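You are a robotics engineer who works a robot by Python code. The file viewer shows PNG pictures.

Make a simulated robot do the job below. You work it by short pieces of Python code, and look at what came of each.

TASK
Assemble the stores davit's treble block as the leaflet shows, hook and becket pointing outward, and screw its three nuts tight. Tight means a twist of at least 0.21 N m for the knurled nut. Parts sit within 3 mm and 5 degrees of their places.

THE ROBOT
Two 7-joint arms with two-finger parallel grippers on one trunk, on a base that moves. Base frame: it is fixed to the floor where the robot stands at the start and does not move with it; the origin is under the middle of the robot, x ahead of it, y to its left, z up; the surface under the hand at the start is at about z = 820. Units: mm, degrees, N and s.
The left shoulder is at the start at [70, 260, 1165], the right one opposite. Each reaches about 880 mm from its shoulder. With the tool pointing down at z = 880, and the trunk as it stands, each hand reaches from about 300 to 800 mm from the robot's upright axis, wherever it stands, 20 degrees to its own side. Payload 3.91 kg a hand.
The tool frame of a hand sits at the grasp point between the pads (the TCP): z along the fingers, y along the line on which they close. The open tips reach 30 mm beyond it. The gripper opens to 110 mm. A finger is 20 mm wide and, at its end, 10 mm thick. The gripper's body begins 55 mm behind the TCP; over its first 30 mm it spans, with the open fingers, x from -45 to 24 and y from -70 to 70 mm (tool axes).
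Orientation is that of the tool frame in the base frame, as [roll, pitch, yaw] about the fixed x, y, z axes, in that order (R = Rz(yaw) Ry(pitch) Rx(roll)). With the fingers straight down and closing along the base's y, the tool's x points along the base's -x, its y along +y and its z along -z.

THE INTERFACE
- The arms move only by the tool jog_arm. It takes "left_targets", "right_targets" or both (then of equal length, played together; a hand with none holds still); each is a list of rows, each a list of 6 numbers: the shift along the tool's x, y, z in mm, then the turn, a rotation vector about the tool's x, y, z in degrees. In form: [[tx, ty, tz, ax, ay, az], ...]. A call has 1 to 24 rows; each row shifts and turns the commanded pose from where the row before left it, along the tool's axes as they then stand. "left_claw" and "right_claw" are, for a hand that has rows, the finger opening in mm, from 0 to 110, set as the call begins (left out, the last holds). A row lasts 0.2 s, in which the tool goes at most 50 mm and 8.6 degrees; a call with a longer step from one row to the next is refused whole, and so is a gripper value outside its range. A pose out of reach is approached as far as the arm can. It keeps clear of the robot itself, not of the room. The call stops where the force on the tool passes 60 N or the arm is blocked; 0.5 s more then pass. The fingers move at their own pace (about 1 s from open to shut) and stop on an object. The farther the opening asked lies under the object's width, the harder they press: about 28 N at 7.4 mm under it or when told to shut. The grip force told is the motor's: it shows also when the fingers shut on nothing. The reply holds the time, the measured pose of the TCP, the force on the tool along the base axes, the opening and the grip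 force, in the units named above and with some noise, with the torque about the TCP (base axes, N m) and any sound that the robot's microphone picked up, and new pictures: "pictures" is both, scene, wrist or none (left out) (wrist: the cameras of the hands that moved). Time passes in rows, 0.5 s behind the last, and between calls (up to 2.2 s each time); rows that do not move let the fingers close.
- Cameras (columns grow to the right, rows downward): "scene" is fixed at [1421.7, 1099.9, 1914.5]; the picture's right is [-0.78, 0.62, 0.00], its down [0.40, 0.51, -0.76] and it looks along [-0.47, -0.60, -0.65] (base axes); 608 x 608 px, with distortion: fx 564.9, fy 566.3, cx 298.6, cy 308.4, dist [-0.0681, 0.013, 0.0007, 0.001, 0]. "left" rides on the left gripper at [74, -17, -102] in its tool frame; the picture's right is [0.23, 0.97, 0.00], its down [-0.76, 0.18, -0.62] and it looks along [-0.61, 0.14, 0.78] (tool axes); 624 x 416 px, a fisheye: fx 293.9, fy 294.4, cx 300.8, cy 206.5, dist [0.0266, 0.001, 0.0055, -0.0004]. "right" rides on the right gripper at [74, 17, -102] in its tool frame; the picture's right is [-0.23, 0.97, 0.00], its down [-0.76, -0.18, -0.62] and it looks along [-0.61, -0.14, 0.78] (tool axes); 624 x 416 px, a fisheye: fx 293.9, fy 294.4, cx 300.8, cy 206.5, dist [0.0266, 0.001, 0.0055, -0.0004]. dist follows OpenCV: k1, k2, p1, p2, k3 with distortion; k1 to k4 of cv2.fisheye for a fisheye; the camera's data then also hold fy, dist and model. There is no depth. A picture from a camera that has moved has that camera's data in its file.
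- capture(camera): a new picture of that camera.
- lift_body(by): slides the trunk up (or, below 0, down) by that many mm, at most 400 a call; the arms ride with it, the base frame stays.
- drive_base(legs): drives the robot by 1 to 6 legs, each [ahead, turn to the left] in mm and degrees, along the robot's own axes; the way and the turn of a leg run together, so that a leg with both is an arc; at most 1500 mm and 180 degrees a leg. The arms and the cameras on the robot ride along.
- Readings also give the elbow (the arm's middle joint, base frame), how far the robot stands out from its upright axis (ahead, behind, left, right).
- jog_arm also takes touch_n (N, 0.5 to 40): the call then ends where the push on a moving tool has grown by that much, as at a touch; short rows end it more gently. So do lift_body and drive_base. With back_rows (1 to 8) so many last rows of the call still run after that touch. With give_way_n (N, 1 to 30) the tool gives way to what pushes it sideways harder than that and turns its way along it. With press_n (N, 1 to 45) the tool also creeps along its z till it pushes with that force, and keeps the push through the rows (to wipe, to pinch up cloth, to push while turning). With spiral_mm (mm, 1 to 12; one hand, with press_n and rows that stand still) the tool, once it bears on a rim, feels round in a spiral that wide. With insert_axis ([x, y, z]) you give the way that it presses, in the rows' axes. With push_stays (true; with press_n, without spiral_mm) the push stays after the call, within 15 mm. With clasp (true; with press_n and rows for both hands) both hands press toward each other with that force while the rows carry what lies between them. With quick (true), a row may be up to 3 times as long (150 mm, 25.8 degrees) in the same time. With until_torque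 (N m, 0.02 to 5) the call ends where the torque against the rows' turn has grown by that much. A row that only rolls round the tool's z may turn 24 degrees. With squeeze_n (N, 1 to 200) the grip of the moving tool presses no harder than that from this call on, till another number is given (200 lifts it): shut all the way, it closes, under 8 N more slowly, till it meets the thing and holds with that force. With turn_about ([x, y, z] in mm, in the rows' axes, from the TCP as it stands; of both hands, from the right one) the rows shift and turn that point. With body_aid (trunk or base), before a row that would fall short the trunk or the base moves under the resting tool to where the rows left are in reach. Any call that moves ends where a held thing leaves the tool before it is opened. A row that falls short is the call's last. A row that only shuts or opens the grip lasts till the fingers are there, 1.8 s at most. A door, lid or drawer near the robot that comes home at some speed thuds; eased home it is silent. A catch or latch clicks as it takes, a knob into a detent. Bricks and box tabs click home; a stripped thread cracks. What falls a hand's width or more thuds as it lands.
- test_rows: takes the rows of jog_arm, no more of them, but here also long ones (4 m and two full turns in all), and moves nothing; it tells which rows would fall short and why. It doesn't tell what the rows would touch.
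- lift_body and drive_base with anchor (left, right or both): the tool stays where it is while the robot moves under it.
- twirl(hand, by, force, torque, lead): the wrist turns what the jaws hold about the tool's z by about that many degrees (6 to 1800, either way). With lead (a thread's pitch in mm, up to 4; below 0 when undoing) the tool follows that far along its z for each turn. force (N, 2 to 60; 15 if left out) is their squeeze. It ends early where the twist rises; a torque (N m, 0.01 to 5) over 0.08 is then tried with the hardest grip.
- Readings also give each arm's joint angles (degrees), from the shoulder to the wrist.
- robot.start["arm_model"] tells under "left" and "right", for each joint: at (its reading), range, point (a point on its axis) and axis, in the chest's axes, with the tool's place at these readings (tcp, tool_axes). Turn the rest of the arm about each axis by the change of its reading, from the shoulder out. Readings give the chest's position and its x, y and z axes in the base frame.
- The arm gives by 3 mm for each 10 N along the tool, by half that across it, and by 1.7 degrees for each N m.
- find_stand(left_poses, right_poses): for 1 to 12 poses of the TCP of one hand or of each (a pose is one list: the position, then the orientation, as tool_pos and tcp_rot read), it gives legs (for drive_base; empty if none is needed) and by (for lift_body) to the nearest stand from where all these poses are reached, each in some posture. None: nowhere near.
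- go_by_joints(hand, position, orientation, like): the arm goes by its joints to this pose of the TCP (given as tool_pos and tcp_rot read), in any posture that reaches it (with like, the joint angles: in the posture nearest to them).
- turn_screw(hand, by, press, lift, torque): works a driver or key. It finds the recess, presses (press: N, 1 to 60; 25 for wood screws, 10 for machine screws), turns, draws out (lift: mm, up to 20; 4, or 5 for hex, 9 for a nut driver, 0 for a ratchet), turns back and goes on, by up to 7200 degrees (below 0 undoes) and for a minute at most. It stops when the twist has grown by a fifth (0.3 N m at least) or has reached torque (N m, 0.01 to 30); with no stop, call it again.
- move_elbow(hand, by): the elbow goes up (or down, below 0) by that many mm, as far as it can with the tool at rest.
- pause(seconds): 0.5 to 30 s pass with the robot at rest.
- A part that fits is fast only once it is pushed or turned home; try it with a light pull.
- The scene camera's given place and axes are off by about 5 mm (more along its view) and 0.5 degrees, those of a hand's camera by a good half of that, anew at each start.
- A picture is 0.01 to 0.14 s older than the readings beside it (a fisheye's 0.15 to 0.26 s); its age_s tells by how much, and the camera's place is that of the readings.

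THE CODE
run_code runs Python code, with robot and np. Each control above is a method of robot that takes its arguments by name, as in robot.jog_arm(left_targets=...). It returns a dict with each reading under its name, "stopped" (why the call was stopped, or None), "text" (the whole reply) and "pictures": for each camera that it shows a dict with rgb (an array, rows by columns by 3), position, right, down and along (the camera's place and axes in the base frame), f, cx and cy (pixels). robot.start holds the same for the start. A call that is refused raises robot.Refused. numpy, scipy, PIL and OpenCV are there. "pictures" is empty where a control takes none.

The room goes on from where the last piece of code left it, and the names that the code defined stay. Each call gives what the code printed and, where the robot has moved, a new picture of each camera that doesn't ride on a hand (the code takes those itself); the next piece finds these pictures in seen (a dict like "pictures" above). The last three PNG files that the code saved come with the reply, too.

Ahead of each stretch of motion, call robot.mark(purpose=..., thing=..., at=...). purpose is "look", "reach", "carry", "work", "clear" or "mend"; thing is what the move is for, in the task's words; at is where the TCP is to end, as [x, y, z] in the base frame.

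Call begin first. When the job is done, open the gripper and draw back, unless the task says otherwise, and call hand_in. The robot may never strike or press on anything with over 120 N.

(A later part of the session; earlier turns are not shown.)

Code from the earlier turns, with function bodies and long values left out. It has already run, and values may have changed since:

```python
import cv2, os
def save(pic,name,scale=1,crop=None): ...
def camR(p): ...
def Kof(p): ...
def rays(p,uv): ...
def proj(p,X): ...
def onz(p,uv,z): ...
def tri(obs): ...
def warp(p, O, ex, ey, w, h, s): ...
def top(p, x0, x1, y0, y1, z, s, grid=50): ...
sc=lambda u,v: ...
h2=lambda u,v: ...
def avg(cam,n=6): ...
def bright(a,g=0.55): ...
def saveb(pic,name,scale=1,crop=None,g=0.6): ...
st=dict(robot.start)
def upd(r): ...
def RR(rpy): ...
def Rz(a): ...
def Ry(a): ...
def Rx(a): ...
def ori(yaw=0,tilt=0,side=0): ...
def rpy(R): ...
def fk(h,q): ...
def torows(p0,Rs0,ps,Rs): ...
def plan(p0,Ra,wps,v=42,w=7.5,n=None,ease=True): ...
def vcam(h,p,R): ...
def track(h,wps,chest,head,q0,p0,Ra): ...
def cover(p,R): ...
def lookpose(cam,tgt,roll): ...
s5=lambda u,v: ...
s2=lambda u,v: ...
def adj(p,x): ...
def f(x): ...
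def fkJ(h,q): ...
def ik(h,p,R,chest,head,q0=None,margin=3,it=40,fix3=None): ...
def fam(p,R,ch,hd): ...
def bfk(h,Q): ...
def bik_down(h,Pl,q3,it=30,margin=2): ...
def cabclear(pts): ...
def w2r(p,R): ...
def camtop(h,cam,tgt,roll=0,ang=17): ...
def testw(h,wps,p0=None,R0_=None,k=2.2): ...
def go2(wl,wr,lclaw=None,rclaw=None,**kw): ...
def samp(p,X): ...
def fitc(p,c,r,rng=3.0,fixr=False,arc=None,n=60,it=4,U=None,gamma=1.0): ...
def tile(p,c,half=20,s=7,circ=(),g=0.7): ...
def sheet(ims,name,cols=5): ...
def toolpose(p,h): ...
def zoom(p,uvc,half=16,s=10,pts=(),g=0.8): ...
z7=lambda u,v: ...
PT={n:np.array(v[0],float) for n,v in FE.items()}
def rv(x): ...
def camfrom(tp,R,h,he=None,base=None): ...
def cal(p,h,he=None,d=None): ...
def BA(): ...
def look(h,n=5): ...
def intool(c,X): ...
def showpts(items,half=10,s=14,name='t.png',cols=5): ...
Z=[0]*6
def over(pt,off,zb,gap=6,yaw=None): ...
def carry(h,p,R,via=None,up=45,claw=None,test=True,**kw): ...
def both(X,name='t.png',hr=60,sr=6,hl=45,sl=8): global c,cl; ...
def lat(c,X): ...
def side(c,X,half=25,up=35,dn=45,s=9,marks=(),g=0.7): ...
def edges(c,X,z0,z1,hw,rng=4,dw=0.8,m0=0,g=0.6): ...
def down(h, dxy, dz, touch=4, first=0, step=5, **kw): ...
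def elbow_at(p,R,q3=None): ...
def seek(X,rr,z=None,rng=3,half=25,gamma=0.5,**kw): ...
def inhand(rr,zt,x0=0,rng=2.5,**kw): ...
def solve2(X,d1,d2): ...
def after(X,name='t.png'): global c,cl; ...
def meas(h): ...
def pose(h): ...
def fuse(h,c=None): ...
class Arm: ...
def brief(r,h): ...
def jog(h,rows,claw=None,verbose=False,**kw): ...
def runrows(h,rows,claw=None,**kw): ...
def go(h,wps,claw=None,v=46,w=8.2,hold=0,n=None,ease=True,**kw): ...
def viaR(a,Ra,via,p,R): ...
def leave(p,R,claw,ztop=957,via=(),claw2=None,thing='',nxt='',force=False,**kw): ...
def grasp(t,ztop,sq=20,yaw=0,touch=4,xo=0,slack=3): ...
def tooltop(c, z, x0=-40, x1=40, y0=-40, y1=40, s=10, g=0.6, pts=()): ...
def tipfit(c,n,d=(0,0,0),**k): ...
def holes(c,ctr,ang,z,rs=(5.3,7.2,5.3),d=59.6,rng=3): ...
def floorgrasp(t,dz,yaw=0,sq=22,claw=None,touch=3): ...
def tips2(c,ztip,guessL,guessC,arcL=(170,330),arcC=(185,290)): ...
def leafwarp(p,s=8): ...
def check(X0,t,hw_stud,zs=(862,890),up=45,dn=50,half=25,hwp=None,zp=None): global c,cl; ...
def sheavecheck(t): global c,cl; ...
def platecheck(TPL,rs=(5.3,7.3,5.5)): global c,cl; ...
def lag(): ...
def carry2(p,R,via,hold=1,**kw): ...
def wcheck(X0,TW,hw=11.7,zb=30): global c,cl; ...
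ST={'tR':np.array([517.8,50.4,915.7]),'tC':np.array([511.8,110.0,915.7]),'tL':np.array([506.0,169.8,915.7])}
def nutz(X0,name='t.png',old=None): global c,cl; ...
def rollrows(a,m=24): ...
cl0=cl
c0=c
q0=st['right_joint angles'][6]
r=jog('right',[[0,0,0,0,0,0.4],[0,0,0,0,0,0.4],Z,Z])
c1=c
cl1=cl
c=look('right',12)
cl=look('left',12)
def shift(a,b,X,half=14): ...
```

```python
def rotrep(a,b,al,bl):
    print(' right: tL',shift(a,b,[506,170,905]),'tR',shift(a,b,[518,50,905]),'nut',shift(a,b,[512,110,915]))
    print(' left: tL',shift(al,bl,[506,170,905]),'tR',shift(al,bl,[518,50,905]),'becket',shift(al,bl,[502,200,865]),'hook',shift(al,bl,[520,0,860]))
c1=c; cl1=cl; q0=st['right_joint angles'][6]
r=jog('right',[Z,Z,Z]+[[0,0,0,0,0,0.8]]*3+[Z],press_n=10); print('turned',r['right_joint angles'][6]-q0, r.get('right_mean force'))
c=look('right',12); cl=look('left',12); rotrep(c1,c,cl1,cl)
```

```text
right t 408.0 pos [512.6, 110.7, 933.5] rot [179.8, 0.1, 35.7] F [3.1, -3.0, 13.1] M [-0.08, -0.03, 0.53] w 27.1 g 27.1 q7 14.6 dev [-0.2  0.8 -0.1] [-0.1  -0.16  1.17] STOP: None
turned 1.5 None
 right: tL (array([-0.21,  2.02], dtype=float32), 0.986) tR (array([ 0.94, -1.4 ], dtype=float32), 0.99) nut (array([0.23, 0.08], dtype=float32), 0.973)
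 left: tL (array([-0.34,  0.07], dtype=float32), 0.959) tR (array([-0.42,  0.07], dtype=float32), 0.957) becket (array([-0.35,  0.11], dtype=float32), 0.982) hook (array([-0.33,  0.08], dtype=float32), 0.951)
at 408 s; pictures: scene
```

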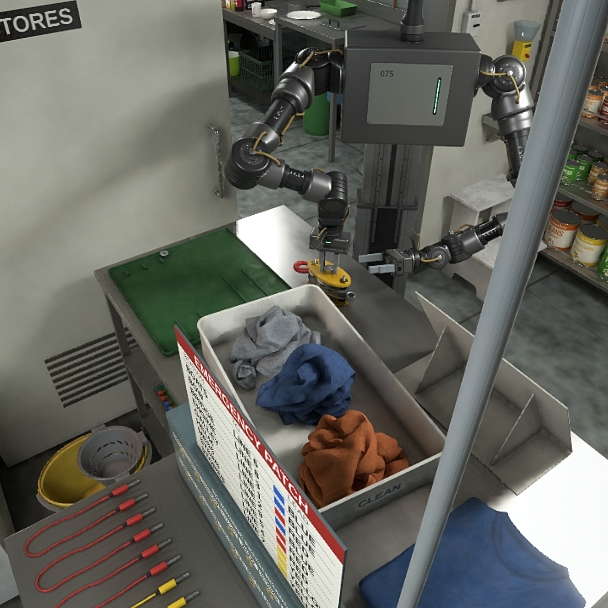

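```python
print([l for l in r['text'].split('\n') if 'sound' in l.lower() or 'heard' in l.lower()])
p=np.array([760.,26.,884.]); R=ori(-184)
r=leave(p,R,42,ztop=957,via=[(590,60,957),(735,24,925)],thing='first knurled nut',nxt='second knurled nut')
if r:
    c=look('right',8); cl=look('left',8)
    cc,r_=seek(np.array([760,26,837.]),14.0,rng=3); t=intool(c,cc)
    save(c,'a.png',2)
    sheet([tooltop(c,837,-40,40,-55,45,9),side(cl,PT['tC'],90,up=25,dn=95,s=5)],'t.png'); print(lag())
```

```text
[]
every row is in reach (array([  71.,   54., -114.,   90.,  -50.,  -11.,   -4.]), np.float64(0.0), array([ 751., -152., 1303.]), 370)
right t 411.3 pos [758.8, 23.1, 881.6] rot [180.0, 0.1, -4.3] F [0.4, -0.7, -0.3] M [0.0, -0.01, -0.01] w 42.0 g 0.1 q7 -4.4 dev [-0.8 -2.  -2.9] [ 0.04  0.15 -0.35] STOP: None
elbow [751.9, -156.6, 1300.9] chest [145.1, -0.3, 1396.3]
found [760.62  26.   837.  ] r 14.43 e 0.14 tool [ 1.   -1.2  43.57]
[-0.46 -1.22 -1.75]
at 411 s; pictures: scene, a.png, t.png
```

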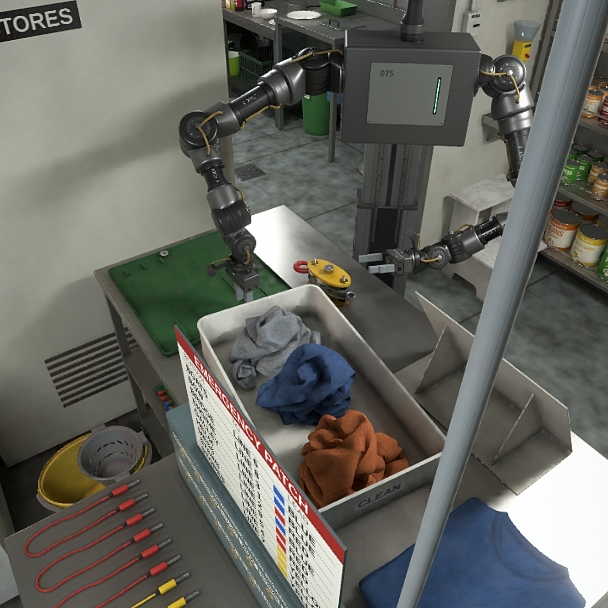

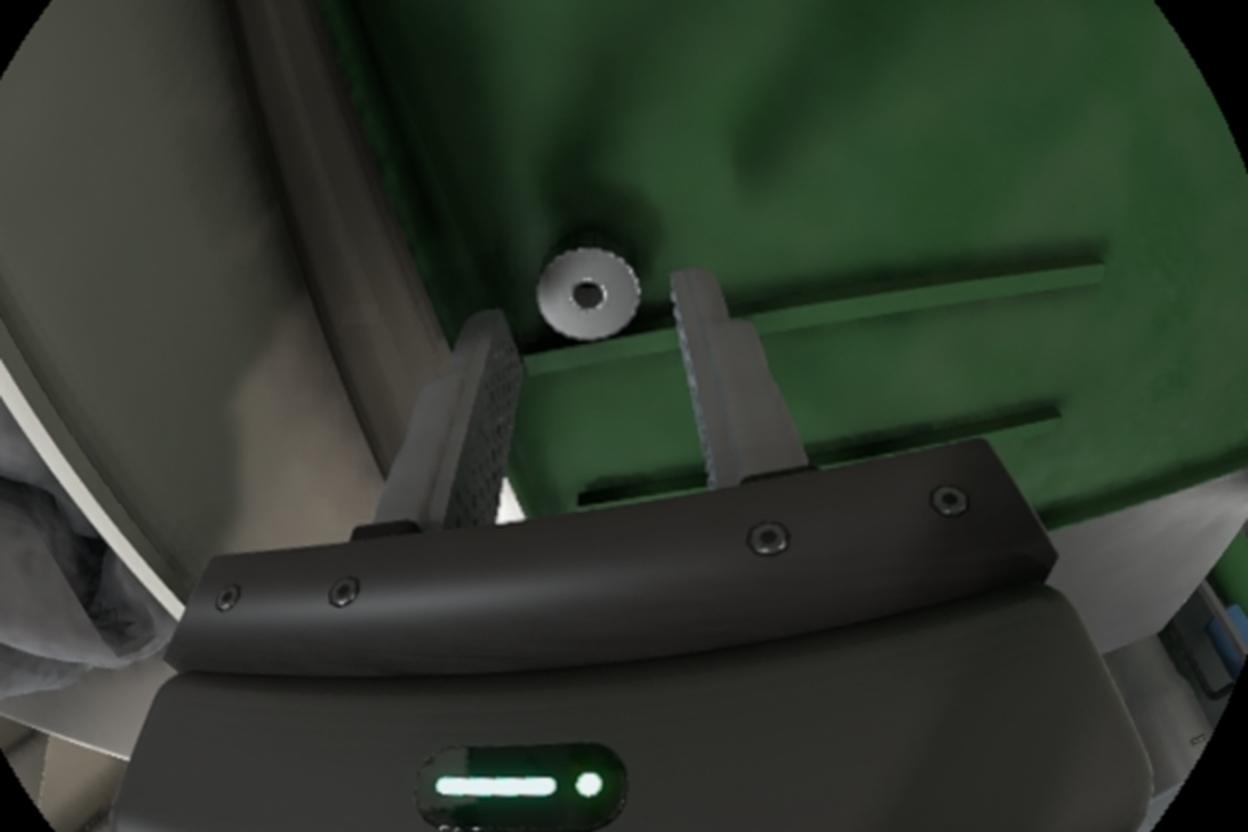

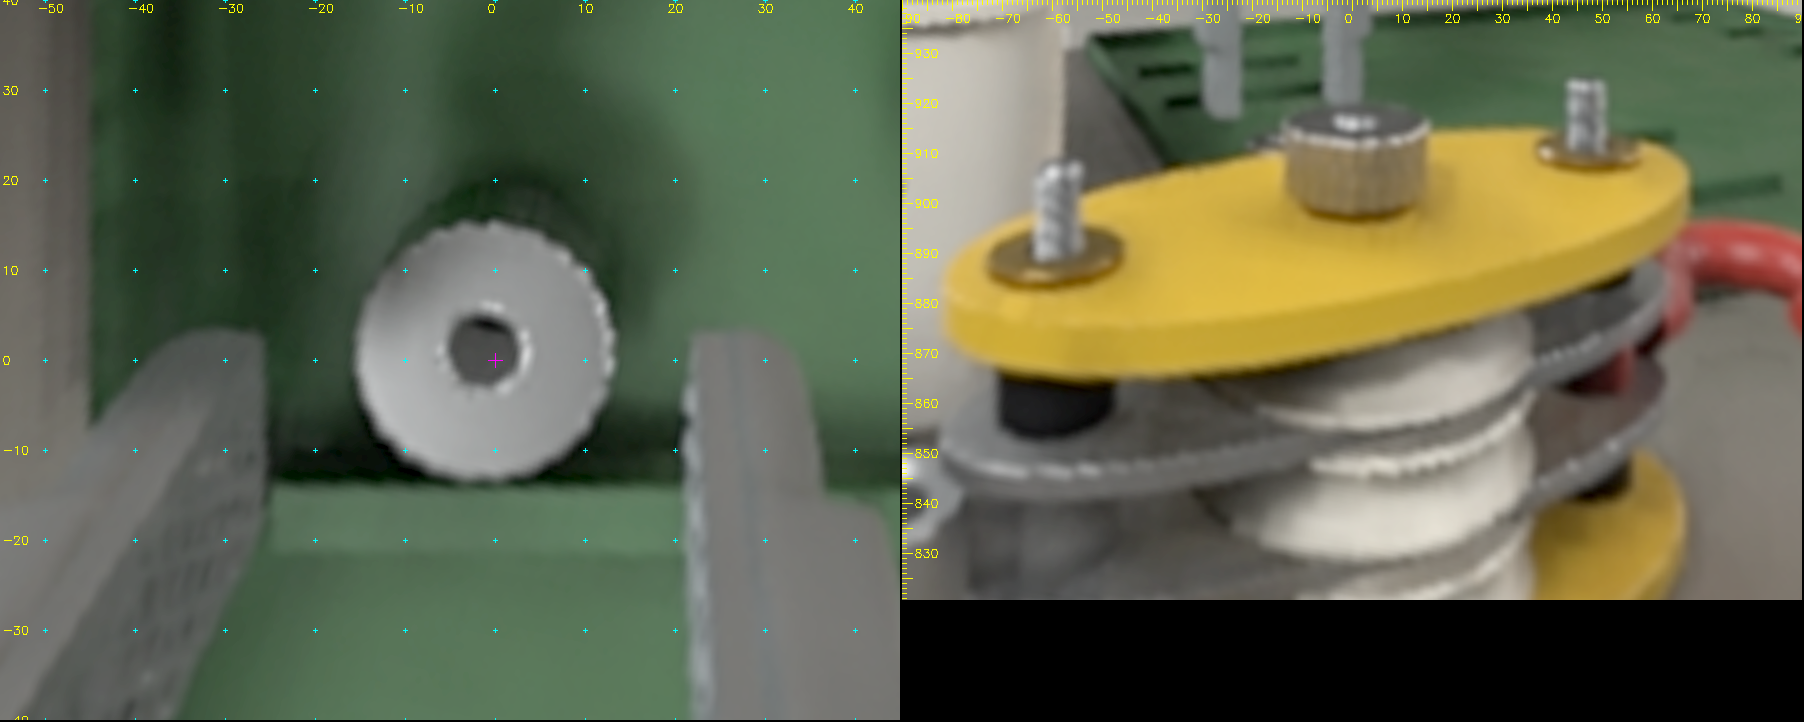

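```python
E=onz(c,np.array([[2,178],[45,245],[92,304]],float),927); print(intool(c,E))
if np.abs(intool(c,E)[:,1]).min()>80:
    tt=t+pose('right')[1].T@(0.6*lag()); tt[1]-=0.2; print(tt)
    r=grasp(tt,18.2,sq=200)
    if r:
        c=look('right',8); z0=c['tp'][2]; zt=z0-837; cc,r_,t=inhand(14.2,zt,0)
        robot.mark(purpose='carry',thing='second knurled nut',at=[506.,170.,941.])
        r=jog('right',[[0,0,-2],[0,0,-4],[0,0,-8],[0,0,-10]])
        c=look('right',8); cc,r_,t=inhand(14.2,zt,t[0])
        a,ra,e=fitc(c,cc,4.0,rng=1.5,gamma=0.5); ta=intool(c,a); print(z0,ta,ra,e)
        sheet([tooltop(c,cc[2],-20,25,-25,25,18)],'u.png')
```

```text
[[ 61.94 -81.1  -46.57]
 [ 32.79 -85.94 -46.47]
 [ -3.34 -92.21 -46.34]]
[ 0.78 -0.65 44.62]
right t 412.8 pos [760.1, 25.0, 855.0] rot [-180.0, 0.2, -4.2] F [-0.4, 0.5, -0.5] M [0.01, 0.01, 0.02] w 42.0 g 0.1 q7 -6.4 dev [-0.6 -0.1 -0.9] [ 0.06  0.2  -0.19] STOP: None
right t 413.6 pos [760.5, 23.7, 856.9] rot [-179.9, 0.1, -4.3] F [0.2, 1.1, 0.6] M [0.03, 0.01, 0.01] w 27.6 g 28.4 q7 -6.4 dev [ 0.3 -1.5  0.4] [ 0.14  0.1  -0.18] STOP: None
in hand [ 0.    0.09 19.  ] r 14.33 e 0.21
right t 414.7 pos [759.4, 23.7, 881.3] rot [-180.0, 0.1, -4.3] F [-0.4, -0.5, -0.1] M [0.01, -0.02, 0.0] w 27.6 g 27.8 q7 -4.7 dev [-1.3 -1.1  1. ] [ 0.04  0.08 -0.22] STOP: None
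in hand [ 0.11  0.04 19.  ] r 14.3 e 0.14
855.9983687851762 [ 0.1  0.  19. ] 3.944506226081652 0.11258332213182276
at 415 s; pictures: scene, u.png
```

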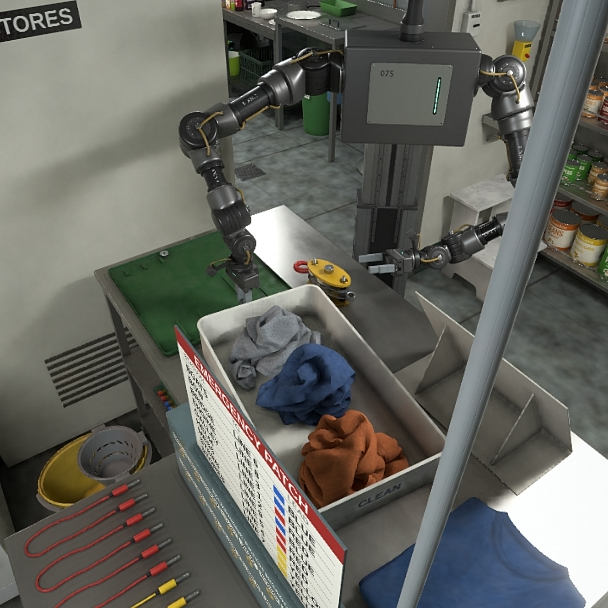

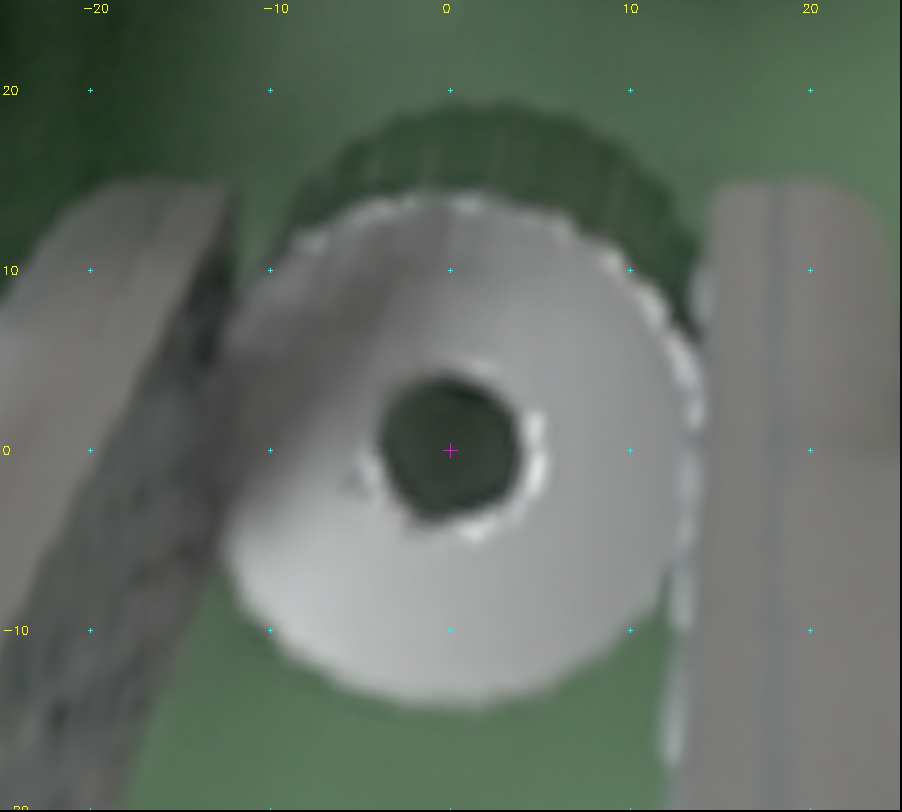

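```python
TN=np.array([0.1,0,19.0]); ZBN=31.5
ST['tL']=np.array([507.0,170.2,915.7])
pS,RS=over(ST['tL'],TN,ZBN,gap=5,yaw=-11); print(pS)
r=carry2(pS,RS,[(735,20,925),(600,70,960),(520,150,960)],hold=2)
if r:
    pc=wcheck(ST['tL'],TN); save(c,'a.png',1.5)
```

```text
[507.1  170.18 952.2 ]
right t 420.3 pos [506.5, 170.1, 951.0] rot [179.9, 0.1, 168.9] F [0.5, 0.2, -0.3] M [0.04, 0.0, 0.0] w 27.6 g 28.0 q7 -115.3 dev [-0.3  0.6 -0.5] [ 0.12 -0.09 -0.09] STOP: None
elbow [698.0, 78.3, 1312.3]
part at [506.61 171.04 931.54] X0-part [ 0.39 -0.84] left stud [(np.float64(1.35), np.float64(4.0), 904, 912)] lat [-0.2  -0.98  0.  ] [-0.43 -0.9   0.  ] lag [-0.17  0.37 -0.28]
at 420 s; pictures: scene, t.png, a.png
```

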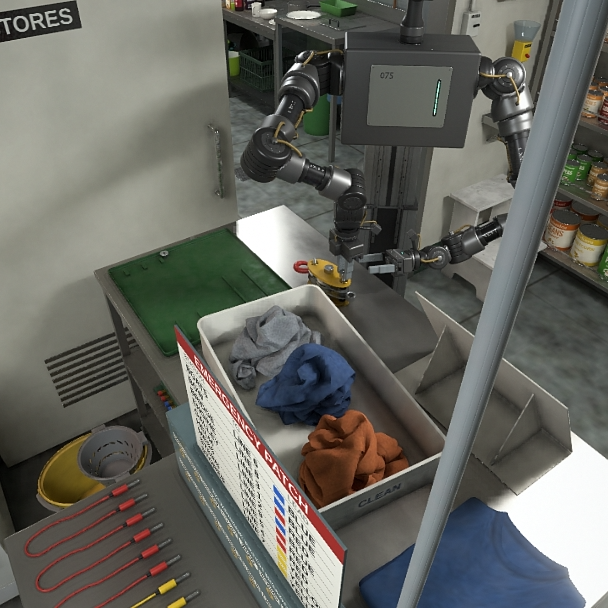

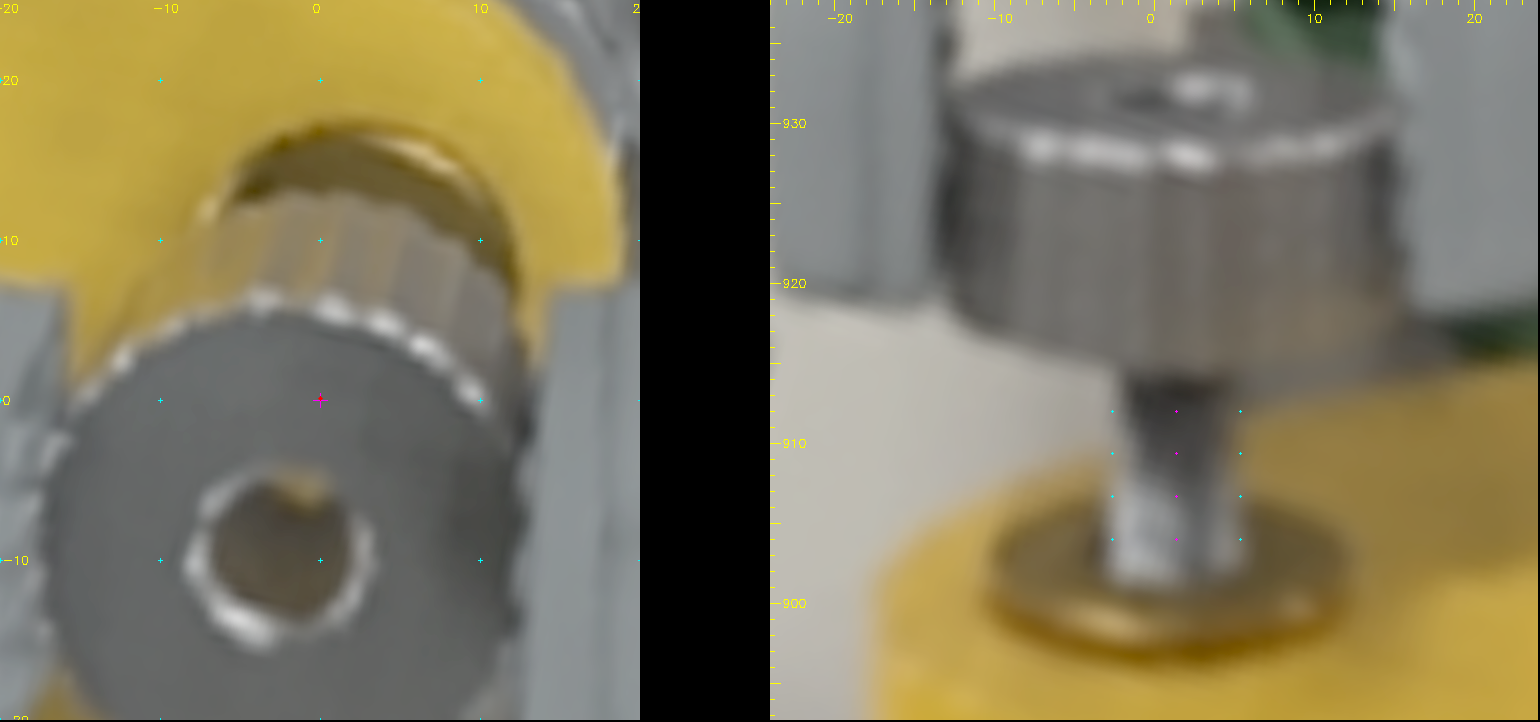

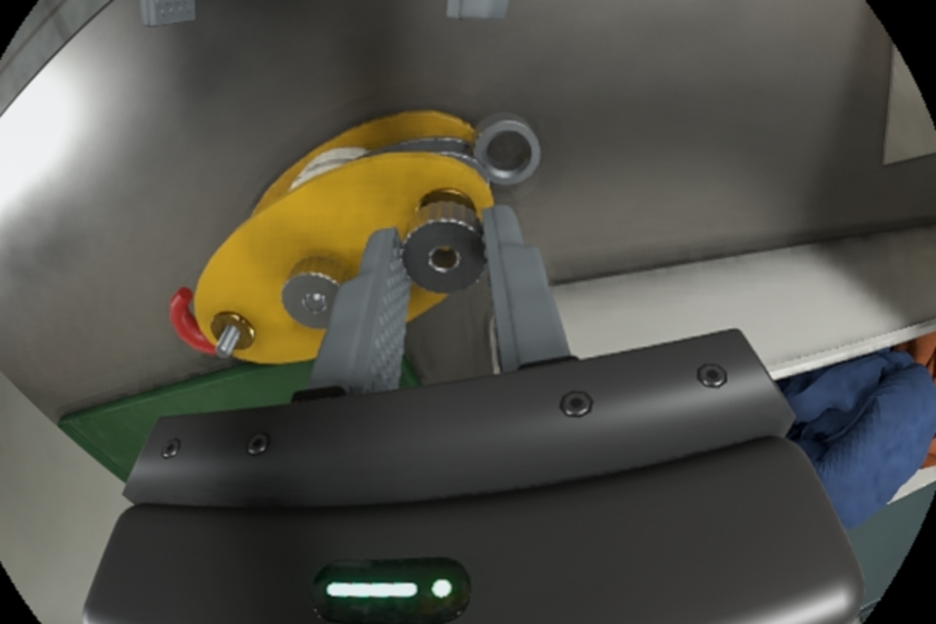

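```python
c=look('right',12)
wL,rl,e=fitc(c,[507.5,170,900.8],11.9,rng=2,gamma=0.7,fixr=True,arc=(115,215)); print('washer L',wL,e,intool(c,wL))
nC,rn,e=fitc(c,[512.4,110.3,914.8],14.0,rng=2.5,gamma=0.7,arc=(110,330)); print('nut C',nC,rn,e)
wR,rw,e=fitc(c,[517.8,50.5,901.8],11.9,rng=2.5,gamma=0.7); print('washer R',wR,rw,e)
u=(nC-wR)[:2]; u/=np.linalg.norm(u); L=np.r_[nC[:2]+59.7*u,915.7]; print('L',L,intool(c,L))
sheet([tile(c,nC,22,12,[(nC,rn),(nC,4)]),tile(c,wR,22,12,[(wR,rw)]),tile(c,wL,22,12,[(wL,11.9)])],'t.png')
```

```text
washer L [507.79 169.53 900.8 ] 0.32252070227698326 [-1.28 -1.3  49.74]
nut C [512.92 111.03 914.8 ] 14.54590584824954 0.17675551514774157
washer R [516.77  51.47 901.8 ] 12.065562094406028 0.22936519633352861
L [509.07 170.6  915.7 ] [-2.36  0.02 34.85]
at 420 s; pictures: t.png
```

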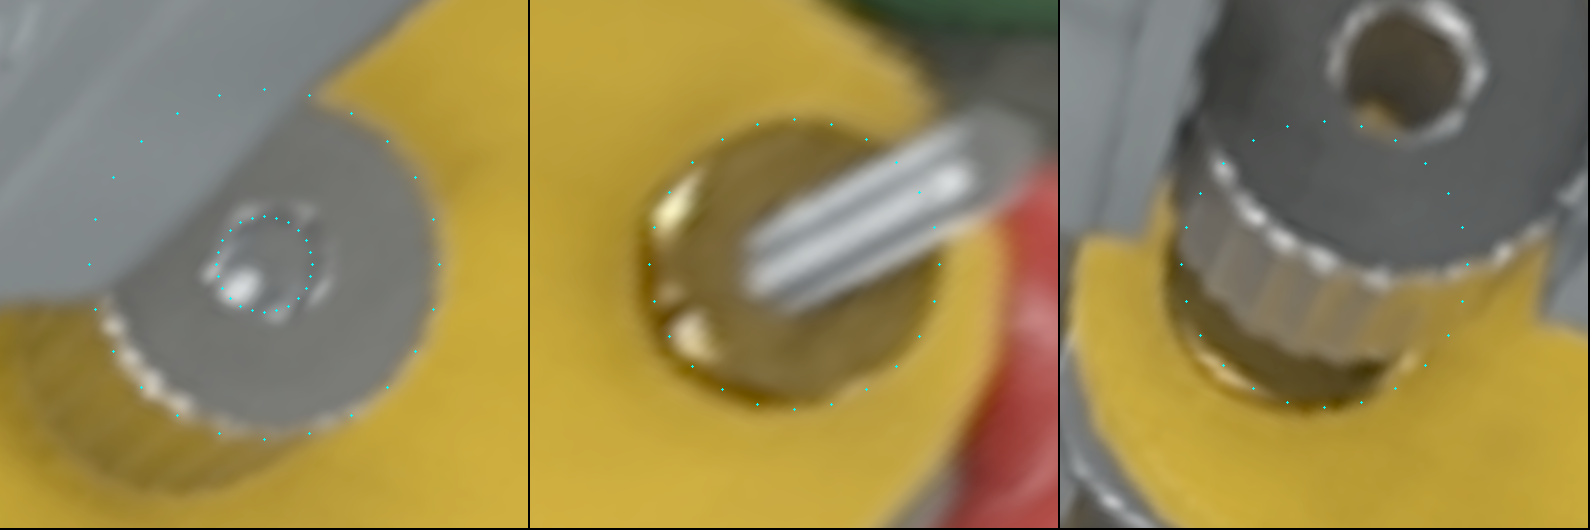

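```python
rows=[[-1.6,-0.2,1.2]]+[[0,0,1.3]]*9
r=jog('right',rows,touch_n=4)
nutz(ST['tL']); print(c['tp'])
```

```text
right t 423.0 pos [509.2, 170.8, 939.2] rot [179.9, 0.2, 168.8] F [-0.1, -0.3, 0.0] M [-0.01, 0.01, 0.02] w 27.2 g 27.4 q7 -117.4 dev [0.7 1.  1.4] [ 0.04 -0.09 -0.16] STOP: stopped in row 10 (right hand): the force on the tool changed by as much as was asked; the
[508.82 170.44 939.92]
at 423 s; pictures: scene, t.png
```

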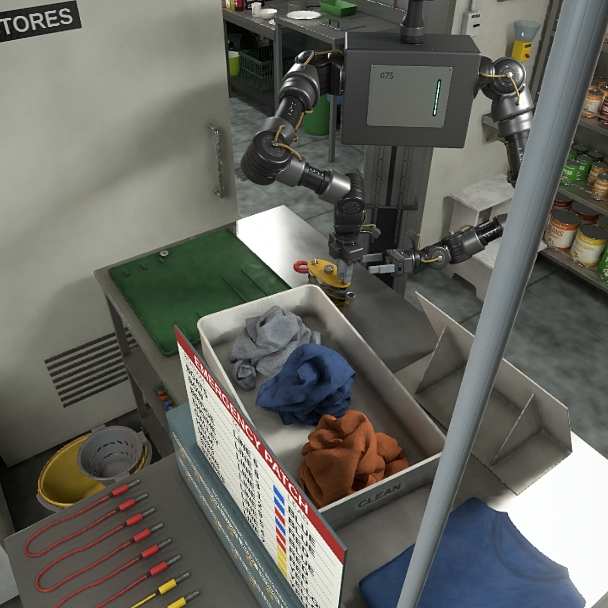

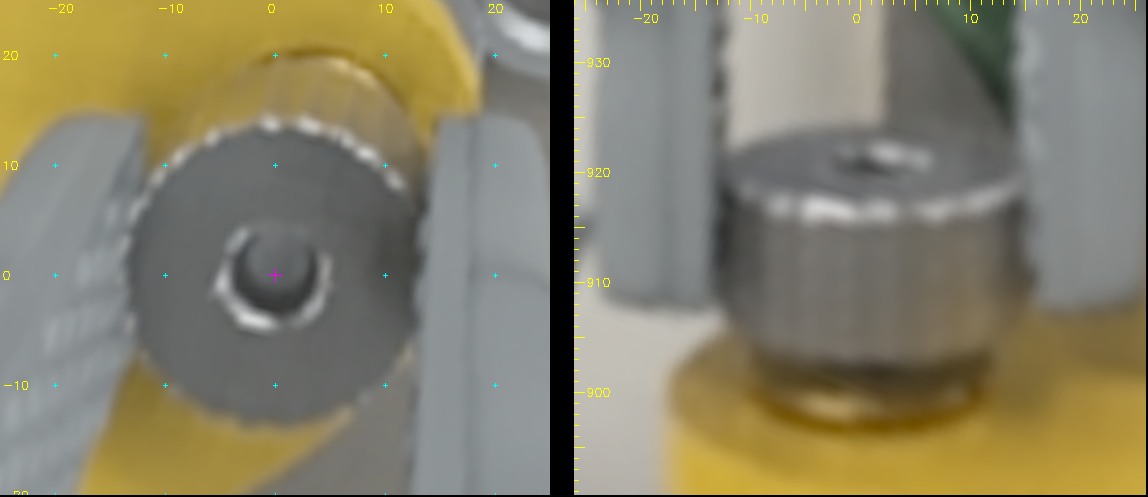

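```python
robot.mark(purpose='work',thing='second knurled nut',at=[508.5,170.5,933.])
cl0=cl
print(robot.test_rows(right_targets=rollrows(282))['text'])
r=jog('right',rollrows(282),press_n=3,until_torque=0.15); print(r['right_joint angles'])
if not r['stopped']:
    print(robot.test_rows(right_targets=rollrows(-324))['text'])
    r=jog('right',[Z]+rollrows(-324),claw=36); print(r['right_joint angles'])
nutz(ST['tL'],old=cl0); print(c['tp']); cc,r_,t=inhand(14.0,19,0.0)
```

```text
every row is in reach
right t 426.3 pos [508.3, 169.9, 938.7] rot [179.8, -0.3, -113.3] F [-3.0, -2.1, -0.6] M [-0.03, 0.04, 0.03] w 27.1 g 27.7 q7 160.5 dev [-1.  -0.2 -1.3] [-0.21  0.34 -0.32] STOP: None
[63.7, 23.7, -95.5, 113.5, -84.9, -28.2, 160.5]
every row is in reach
right t 430.2 pos [508.7, 170.8, 937.3] rot [-179.9, 0.2, -149.1] F [1.0, -0.7, 0.1] M [-0.01, -0.02, -0.02] w 36.2 g 0.0 q7 -157.8 dev [ 1.7  1.  -1. ] [ 0.1  -0.25 -0.01] STOP: None
[84.2, 15.3, -128.7, 115.8, -54.9, -21.8, -157.8]
[510.61 172.08 937.21]
in hand [ 0.42 -0.62 19.  ] r 14.34 e 0.14
at 430 s; pictures: scene, t.png
```

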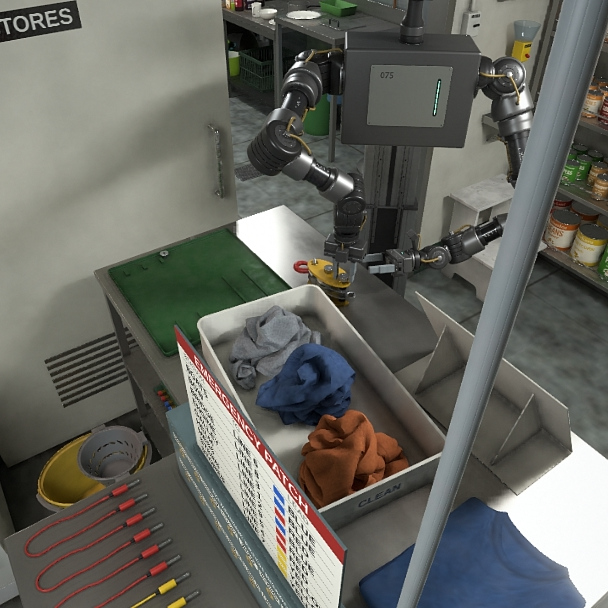

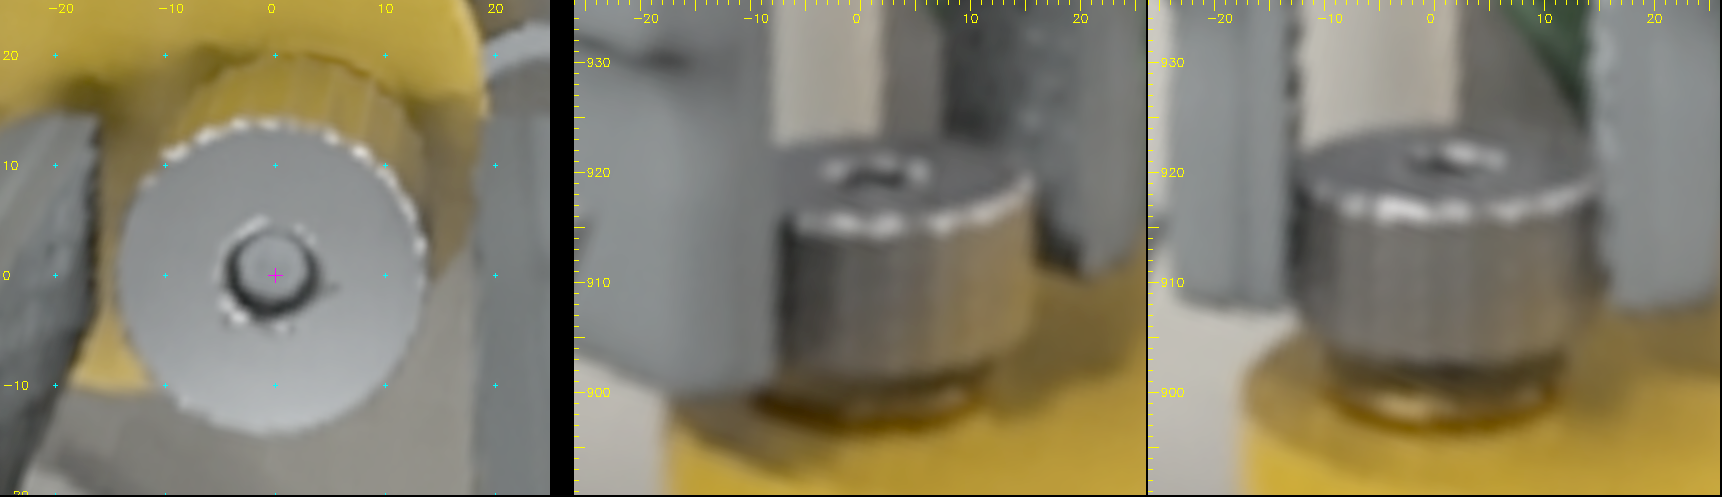

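```python
def stroke(a,m=24,back=None,tq=0.1):
    r=jog('right',[Z],claw=0,squeeze_n=16); q0=r['right_tcp_rot'][2]
    r=jog('right',rollrows(a,m),press_n=2,until_torque=tq)
    if r['stopped']:
        print('snug after',(q0-r['right_tcp_rot'][2])%360, r['stopped']); return True
    r=jog('right',[Z]+rollrows(-(a if back is None else back)),claw=36)
    return bool(r['stopped'])
cl0=cl
for k in range(3):
    if stroke(300): break
nutz(ST['tL'],old=cl0); print(c['tp']); cc,r_,t=inhand(14.0,19,0.0)
```

```text
right t 431.6 pos [509.7, 169.8, 938.5] rot [-179.8, 0.4, -149.1] F [1.0, 2.2, 1.5] M [0.02, 0.01, 0.02] w 27.7 g 16.6 q7 -157.8 dev [ 1.1 -0.4  0. ] [ 0.09 -0.34  0.06] STOP: None
right t 435.0 pos [509.3, 171.4, 937.0] rot [-179.9, 0.0, -89.5] F [-0.4, 2.7, 2.8] M [-0.06, -0.02, 0.0] w 27.5 g 15.5 q7 136.9 dev [ 0.1  0.7 -0.9] [-0.03 -0.02 -0.36] STOP: None
right t 438.9 pos [508.8, 169.1, 936.3] rot [-179.9, 0.2, -149.1] F [-0.2, -0.7, 0.3] M [-0.03, 0.02, 0.0] w 36.3 g 0.0 q7 -158.1 dev [-0.6 -1.1 -0.3] [ 0.1  -0.02  0.12] STOP: None
right t 440.3 pos [509.2, 169.4, 936.0] rot [180.0, 0.0, -148.9] F [1.1, 1.0, 0.4] M [-0.02, 0.01, -0.01] w 28.1 g 16.0 q7 -158.3 dev [ 0.  -0.4 -0.5] [0.05 0.1  0.24] STOP: None
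right t 443.8 pos [509.1, 169.6, 935.4] rot [-179.9, 0.0, -89.2] F [0.4, 0.2, -0.2] M [0.01, -0.01, 0.05] w 28.2 g 16.3 q7 136.7 dev [-0.1 -0.6 -1.8] [ 0.04  0.05 -0.05] STOP: None
right t 447.4 pos [509.0, 169.3, 934.4] rot [-180.0, -0.1, -149.0] F [-0.3, 0.3, -0.9] M [-0.01, -0.02, -0.02] w 36.0 g 0.1 q7 -159.0 dev [ 0.9  0.  -0.7] [-0.07  0.11  0.23] STOP: None
right t 448.7 pos [509.4, 169.4, 934.1] rot [-180.0, -0.1, -149.3] F [-0.9, 0.2, 0.9] M [-0.03, 0.01, 0.04] w 28.3 g 16.1 q7 -158.7 dev [ 0.6  0.1 -1.3] [-0.06  0.16 -0.18] STOP: None
right t 452.2 pos [509.2, 169.8, 933.3] rot [-179.9, 0.2, -89.3] F [0.3, -1.1, 2.3] M [-0.01, 0.04, 0.02] w 28.3 g 16.7 q7 135.7 dev [-0.2  0.3 -1.4] [ 0.15 -0.03 -0.13] STOP: None
right t 456.1 pos [509.0, 169.4, 931.6] rot [-179.8, 0.0, -149.0] F [-0.3, -0.6, -1.0] M [-0.01, 0.02, 0.0] w 36.4 g 0.0 q7 -159.4 dev [ 1.  -0.7 -0.8] [-0.22 -0.04  0.15] STOP: None
[510.56 170.69 932.9 ]
in hand [-1.18 -0.34 19.  ] r 14.53 e 0.13
at 456 s; pictures: scene, t.png
```

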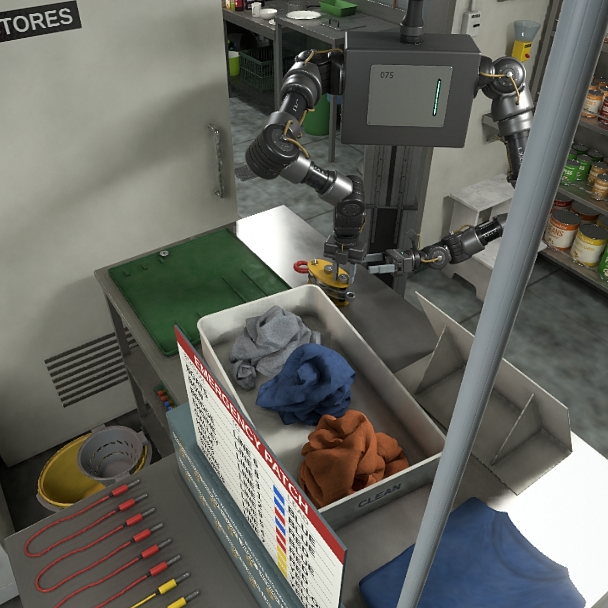

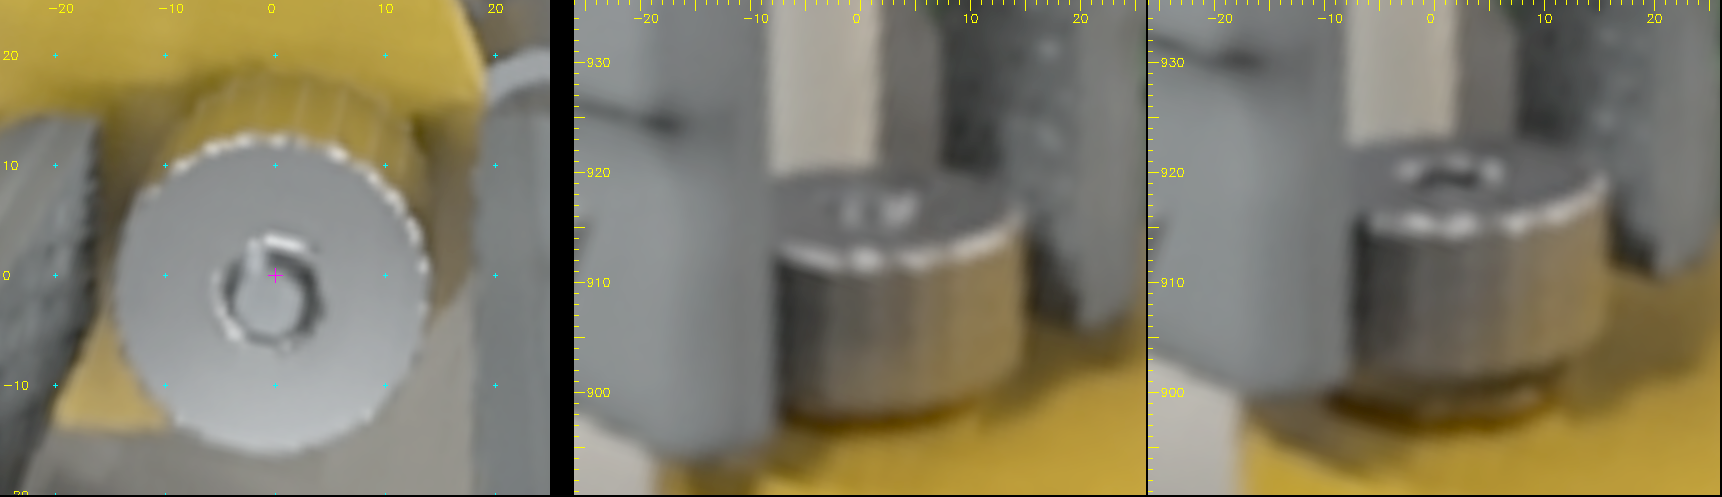

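```python
cl0=cl; c0=c
r=jog('right',[[0,0,-1.2],Z],claw=0,squeeze_n=16); q0=r['right_tcp_rot'][2]
r=jog('right',rollrows(310,13.6),press_n=2,until_torque=0.1); print(r['stopped'],'turned',(q0-r['right_tcp_rot'][2])%360, r['right_joint angles'])
nutz(ST['tL'],old=cl0); print(c['tp'])
print(' left: tC',shift(cl0,cl,[512,110,910]),'tR',shift(cl0,cl,[518,50,905]),'becket',shift(cl0,cl,[502,200,865]),'hook',shift(cl0,cl,[520,0,860]))
```

```text
right t 457.4 pos [510.4, 170.4, 933.2] rot [-179.9, 0.1, -149.0] F [0.2, -0.8, -0.3] M [0.03, -0.03, -0.02] w 27.1 g 16.6 q7 -159.3 dev [ 0.6  0.4 -1. ] [-0.04 -0.02  0.14] STOP: None
right t 462.0 pos [509.5, 170.2, 931.9] rot [180.0, 0.0, 6.6] F [-0.3, -0.1, 1.7] M [0.06, 0.03, -0.09] w 27.1 g 17.2 q7 40.7 dev [-0.1  0.1 -1.6] [  0.01   0.02 105.69] STOP: stopped in row 17 (right hand): the torque grew by the amount asked; the commanded pose is
stopped in row 17 (right hand): the torque grew by the amount asked; the commanded pose is now the measured one turned 204.4 [69.2, 22.7, -105.5, 113.4, -75.5, -27.0, 40.7]
[509.16 171.14 931.92]
 left: tC (array([0.37, 0.02], dtype=float32), 0.952) tR (array([0.2 , 0.05], dtype=float32), 0.989) becket (array([ 0.42, -0.16], dtype=float32), 0.98) hook (array([-0.05,  0.1 ], dtype=float32), 0.973)
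at 462 s; pictures: scene, t.png
```

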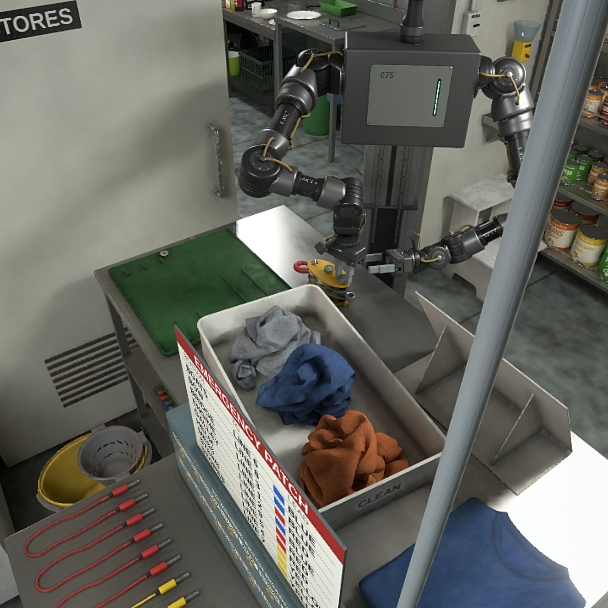

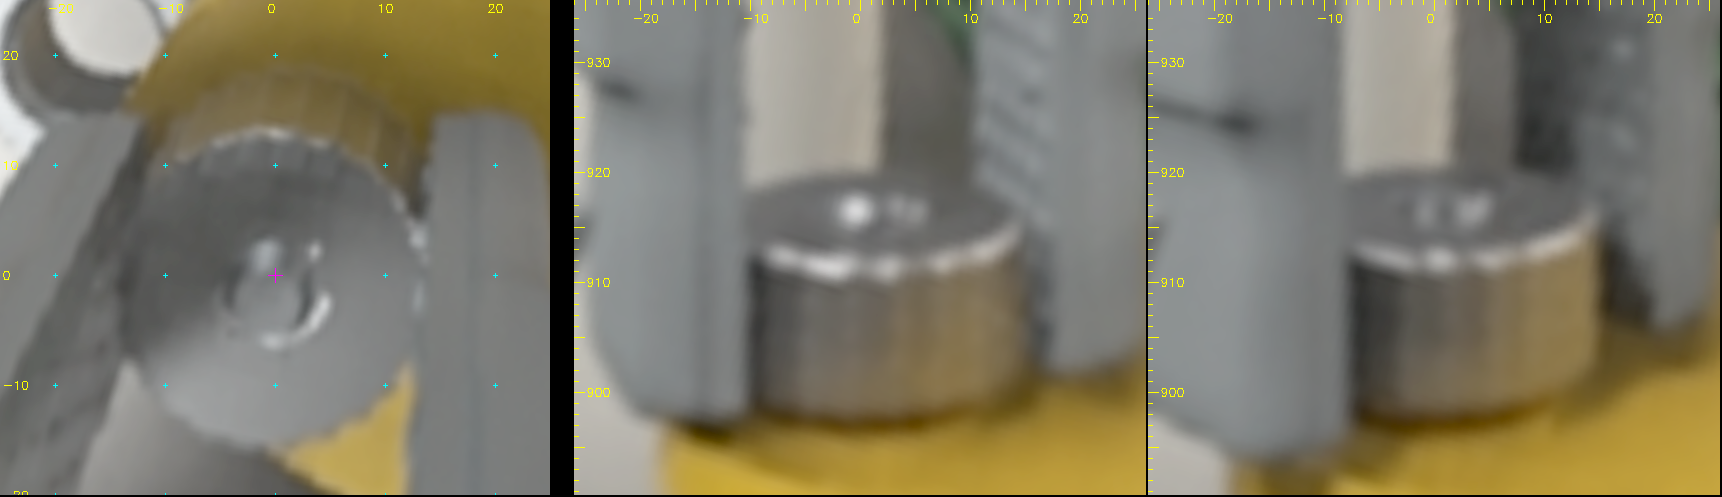

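```python
def tighten(a=2.6,press=8):
    global c,cl
    c1=c; cl1=cl; q0=st['right_tcp_rot'][2]
    r=jog('right',[Z,Z,Z]+[[0,0,0,0,0,a/3]]*3+[Z],claw=0,squeeze_n=200,press_n=press)
    print('turned',(q0-r['right_tcp_rot'][2]+180)%360-180,'Mz',r['right_moment'][2],[l for l in r['text'].split('\n') if 'sound' in l.lower() or 'heard' in l.lower()])
    c=look('right',10); cl=look('left',10)
    print(' left: tC',shift(cl1,cl,[512,110,910]),'tR',shift(cl1,cl,[518,50,905]),'becket',shift(cl1,cl,[502,200,865]),'hook',shift(cl1,cl,[520,0,860]))
    return r
r=tighten(2.6)
```

```text
right t 463.5 pos [509.5, 170.2, 931.9] rot [-179.9, -0.1, 4.5] F [0.2, -1.8, 6.8] M [-0.04, 0.02, 0.11] w 26.8 g 27.4 q7 42.5 dev [-0.4 -0.4 -0.4] [ 0.06 -0.05  0.51] STOP: None
turned 2.0999999999999943 Mz 0.11 []
 left: tC (array([-0.85,  0.19], dtype=float32), 0.976) tR (array([-0.4 , -0.11], dtype=float32), 0.973) becket (array([-0.49,  0.13], dtype=float32), 0.969) hook (array([-0.43, -0.02], dtype=float32), 0.925)
at 464 s; pictures: scene
```

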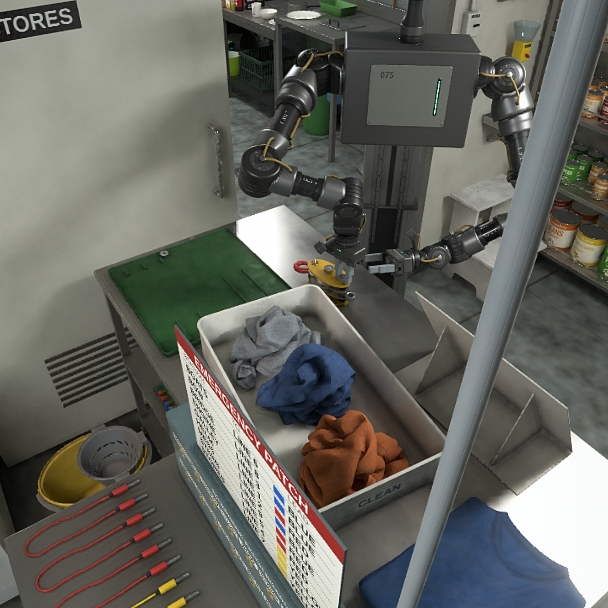

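```python
r=jog('right',[[0,0,0,0,0,0.7]]*3+[Z],press_n=8); print(r['right_moment'])
```

```text
right t 464.5 pos [509.5, 170.2, 931.9] rot [-179.9, 0.0, 2.5] F [0.0, -2.0, 7.4] M [-0.05, 0.01, 0.07] w 26.8 g 27.1 q7 44.5 dev [-0.2 -0.3  0.2] [0.04 0.02 0.39] STOP: None
[-0.05, 0.01, 0.07]
at 465 s; pictures: scene
```

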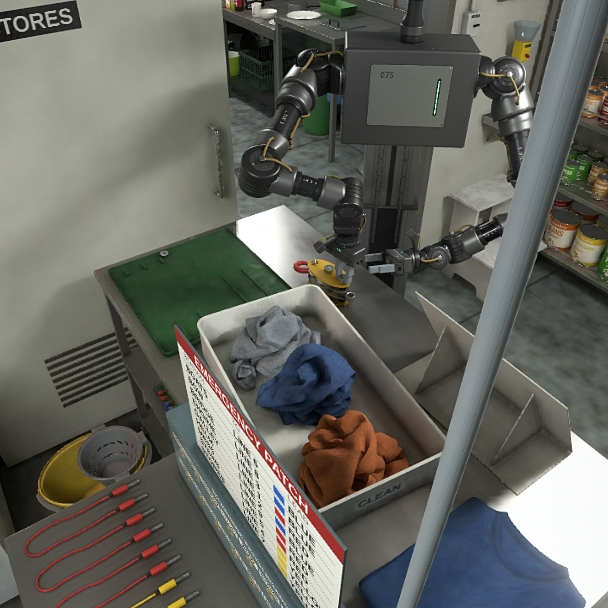

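```python
q0=st['right_tcp_rot'][2]; cl1=look('left',8)
r=jog('right',[[0,0,0,0,0,1.5]]*24,press_n=8,until_torque=0.22); print(r['stopped'],'turned',(q0-r['right_tcp_rot'][2]+180)%360-180)
cl=look('left',8); print(' left: tC',shift(cl1,cl,[512,110,910]),'tR',shift(cl1,cl,[518,50,905]),'becket',shift(cl1,cl,[502,200,865]),'hook',shift(cl1,cl,[520,0,860]))
```

```text
right t 469.7 pos [509.6, 170.4, 931.8] rot [-179.9, 0.0, -33.5] F [-0.7, -0.9, 6.7] M [0.02, 0.01, 0.15] w 26.8 g 28.0 q7 80.2 dev [0.3 0.6 0. ] [-0.01 -0.03  0.19] STOP: None
None turned 36.0
 left: tC (array([ 0.4 , -0.05], dtype=float32), 0.942) tR (array([ 0.12, -0.04], dtype=float32), 0.991) becket (array([0.03, 0.12], dtype=float32), 0.997) hook (array([0.17, 0.06], dtype=float32), 0.985)
at 470 s; pictures: scene
```

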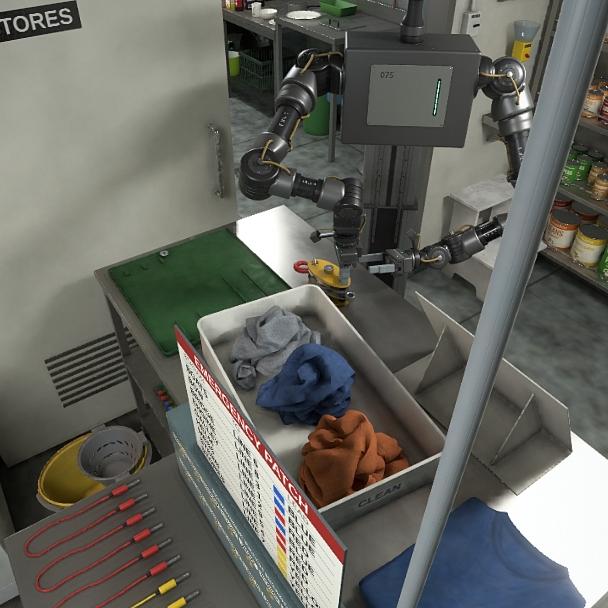

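```python
q0=st['right_tcp_rot'][2]; cl1=look('left',8)
r=jog('right',[[0,0,0,0,0,3]]*24,press_n=8,until_torque=0.2); print(r['stopped'],'turned',(q0-r['right_tcp_rot'][2]+180)%360-180)
cl=look('left',8); print(' left: tC',shift(cl1,cl,[512,110,910]),'tR',shift(cl1,cl,[518,50,905]),'becket',shift(cl1,cl,[502,200,865]),'hook',shift(cl1,cl,[520,0,860]))
nutz(ST['tL'],old=cl1)
```

```text
right t 474.9 pos [509.9, 170.6, 931.5] rot [-179.9, 0.1, -105.2] F [0.9, 0.5, 8.3] M [-0.09, 0.02, 0.23] w 26.8 g 26.8 q7 151.3 dev [ 0.6  0.  -0.1] [-0.   -0.09  0.41] STOP: None
None turned 71.69999999999999
 left: tC (array([ 0.21, -0.18], dtype=float32), 0.948) tR (array([ 0.24, -0.05], dtype=float32), 0.976) becket (array([0.24, 0.1 ], dtype=float32), 0.991) hook (array([ 0.28, -0.1 ], dtype=float32), 0.954)
at 475 s; pictures: scene, t.png
```

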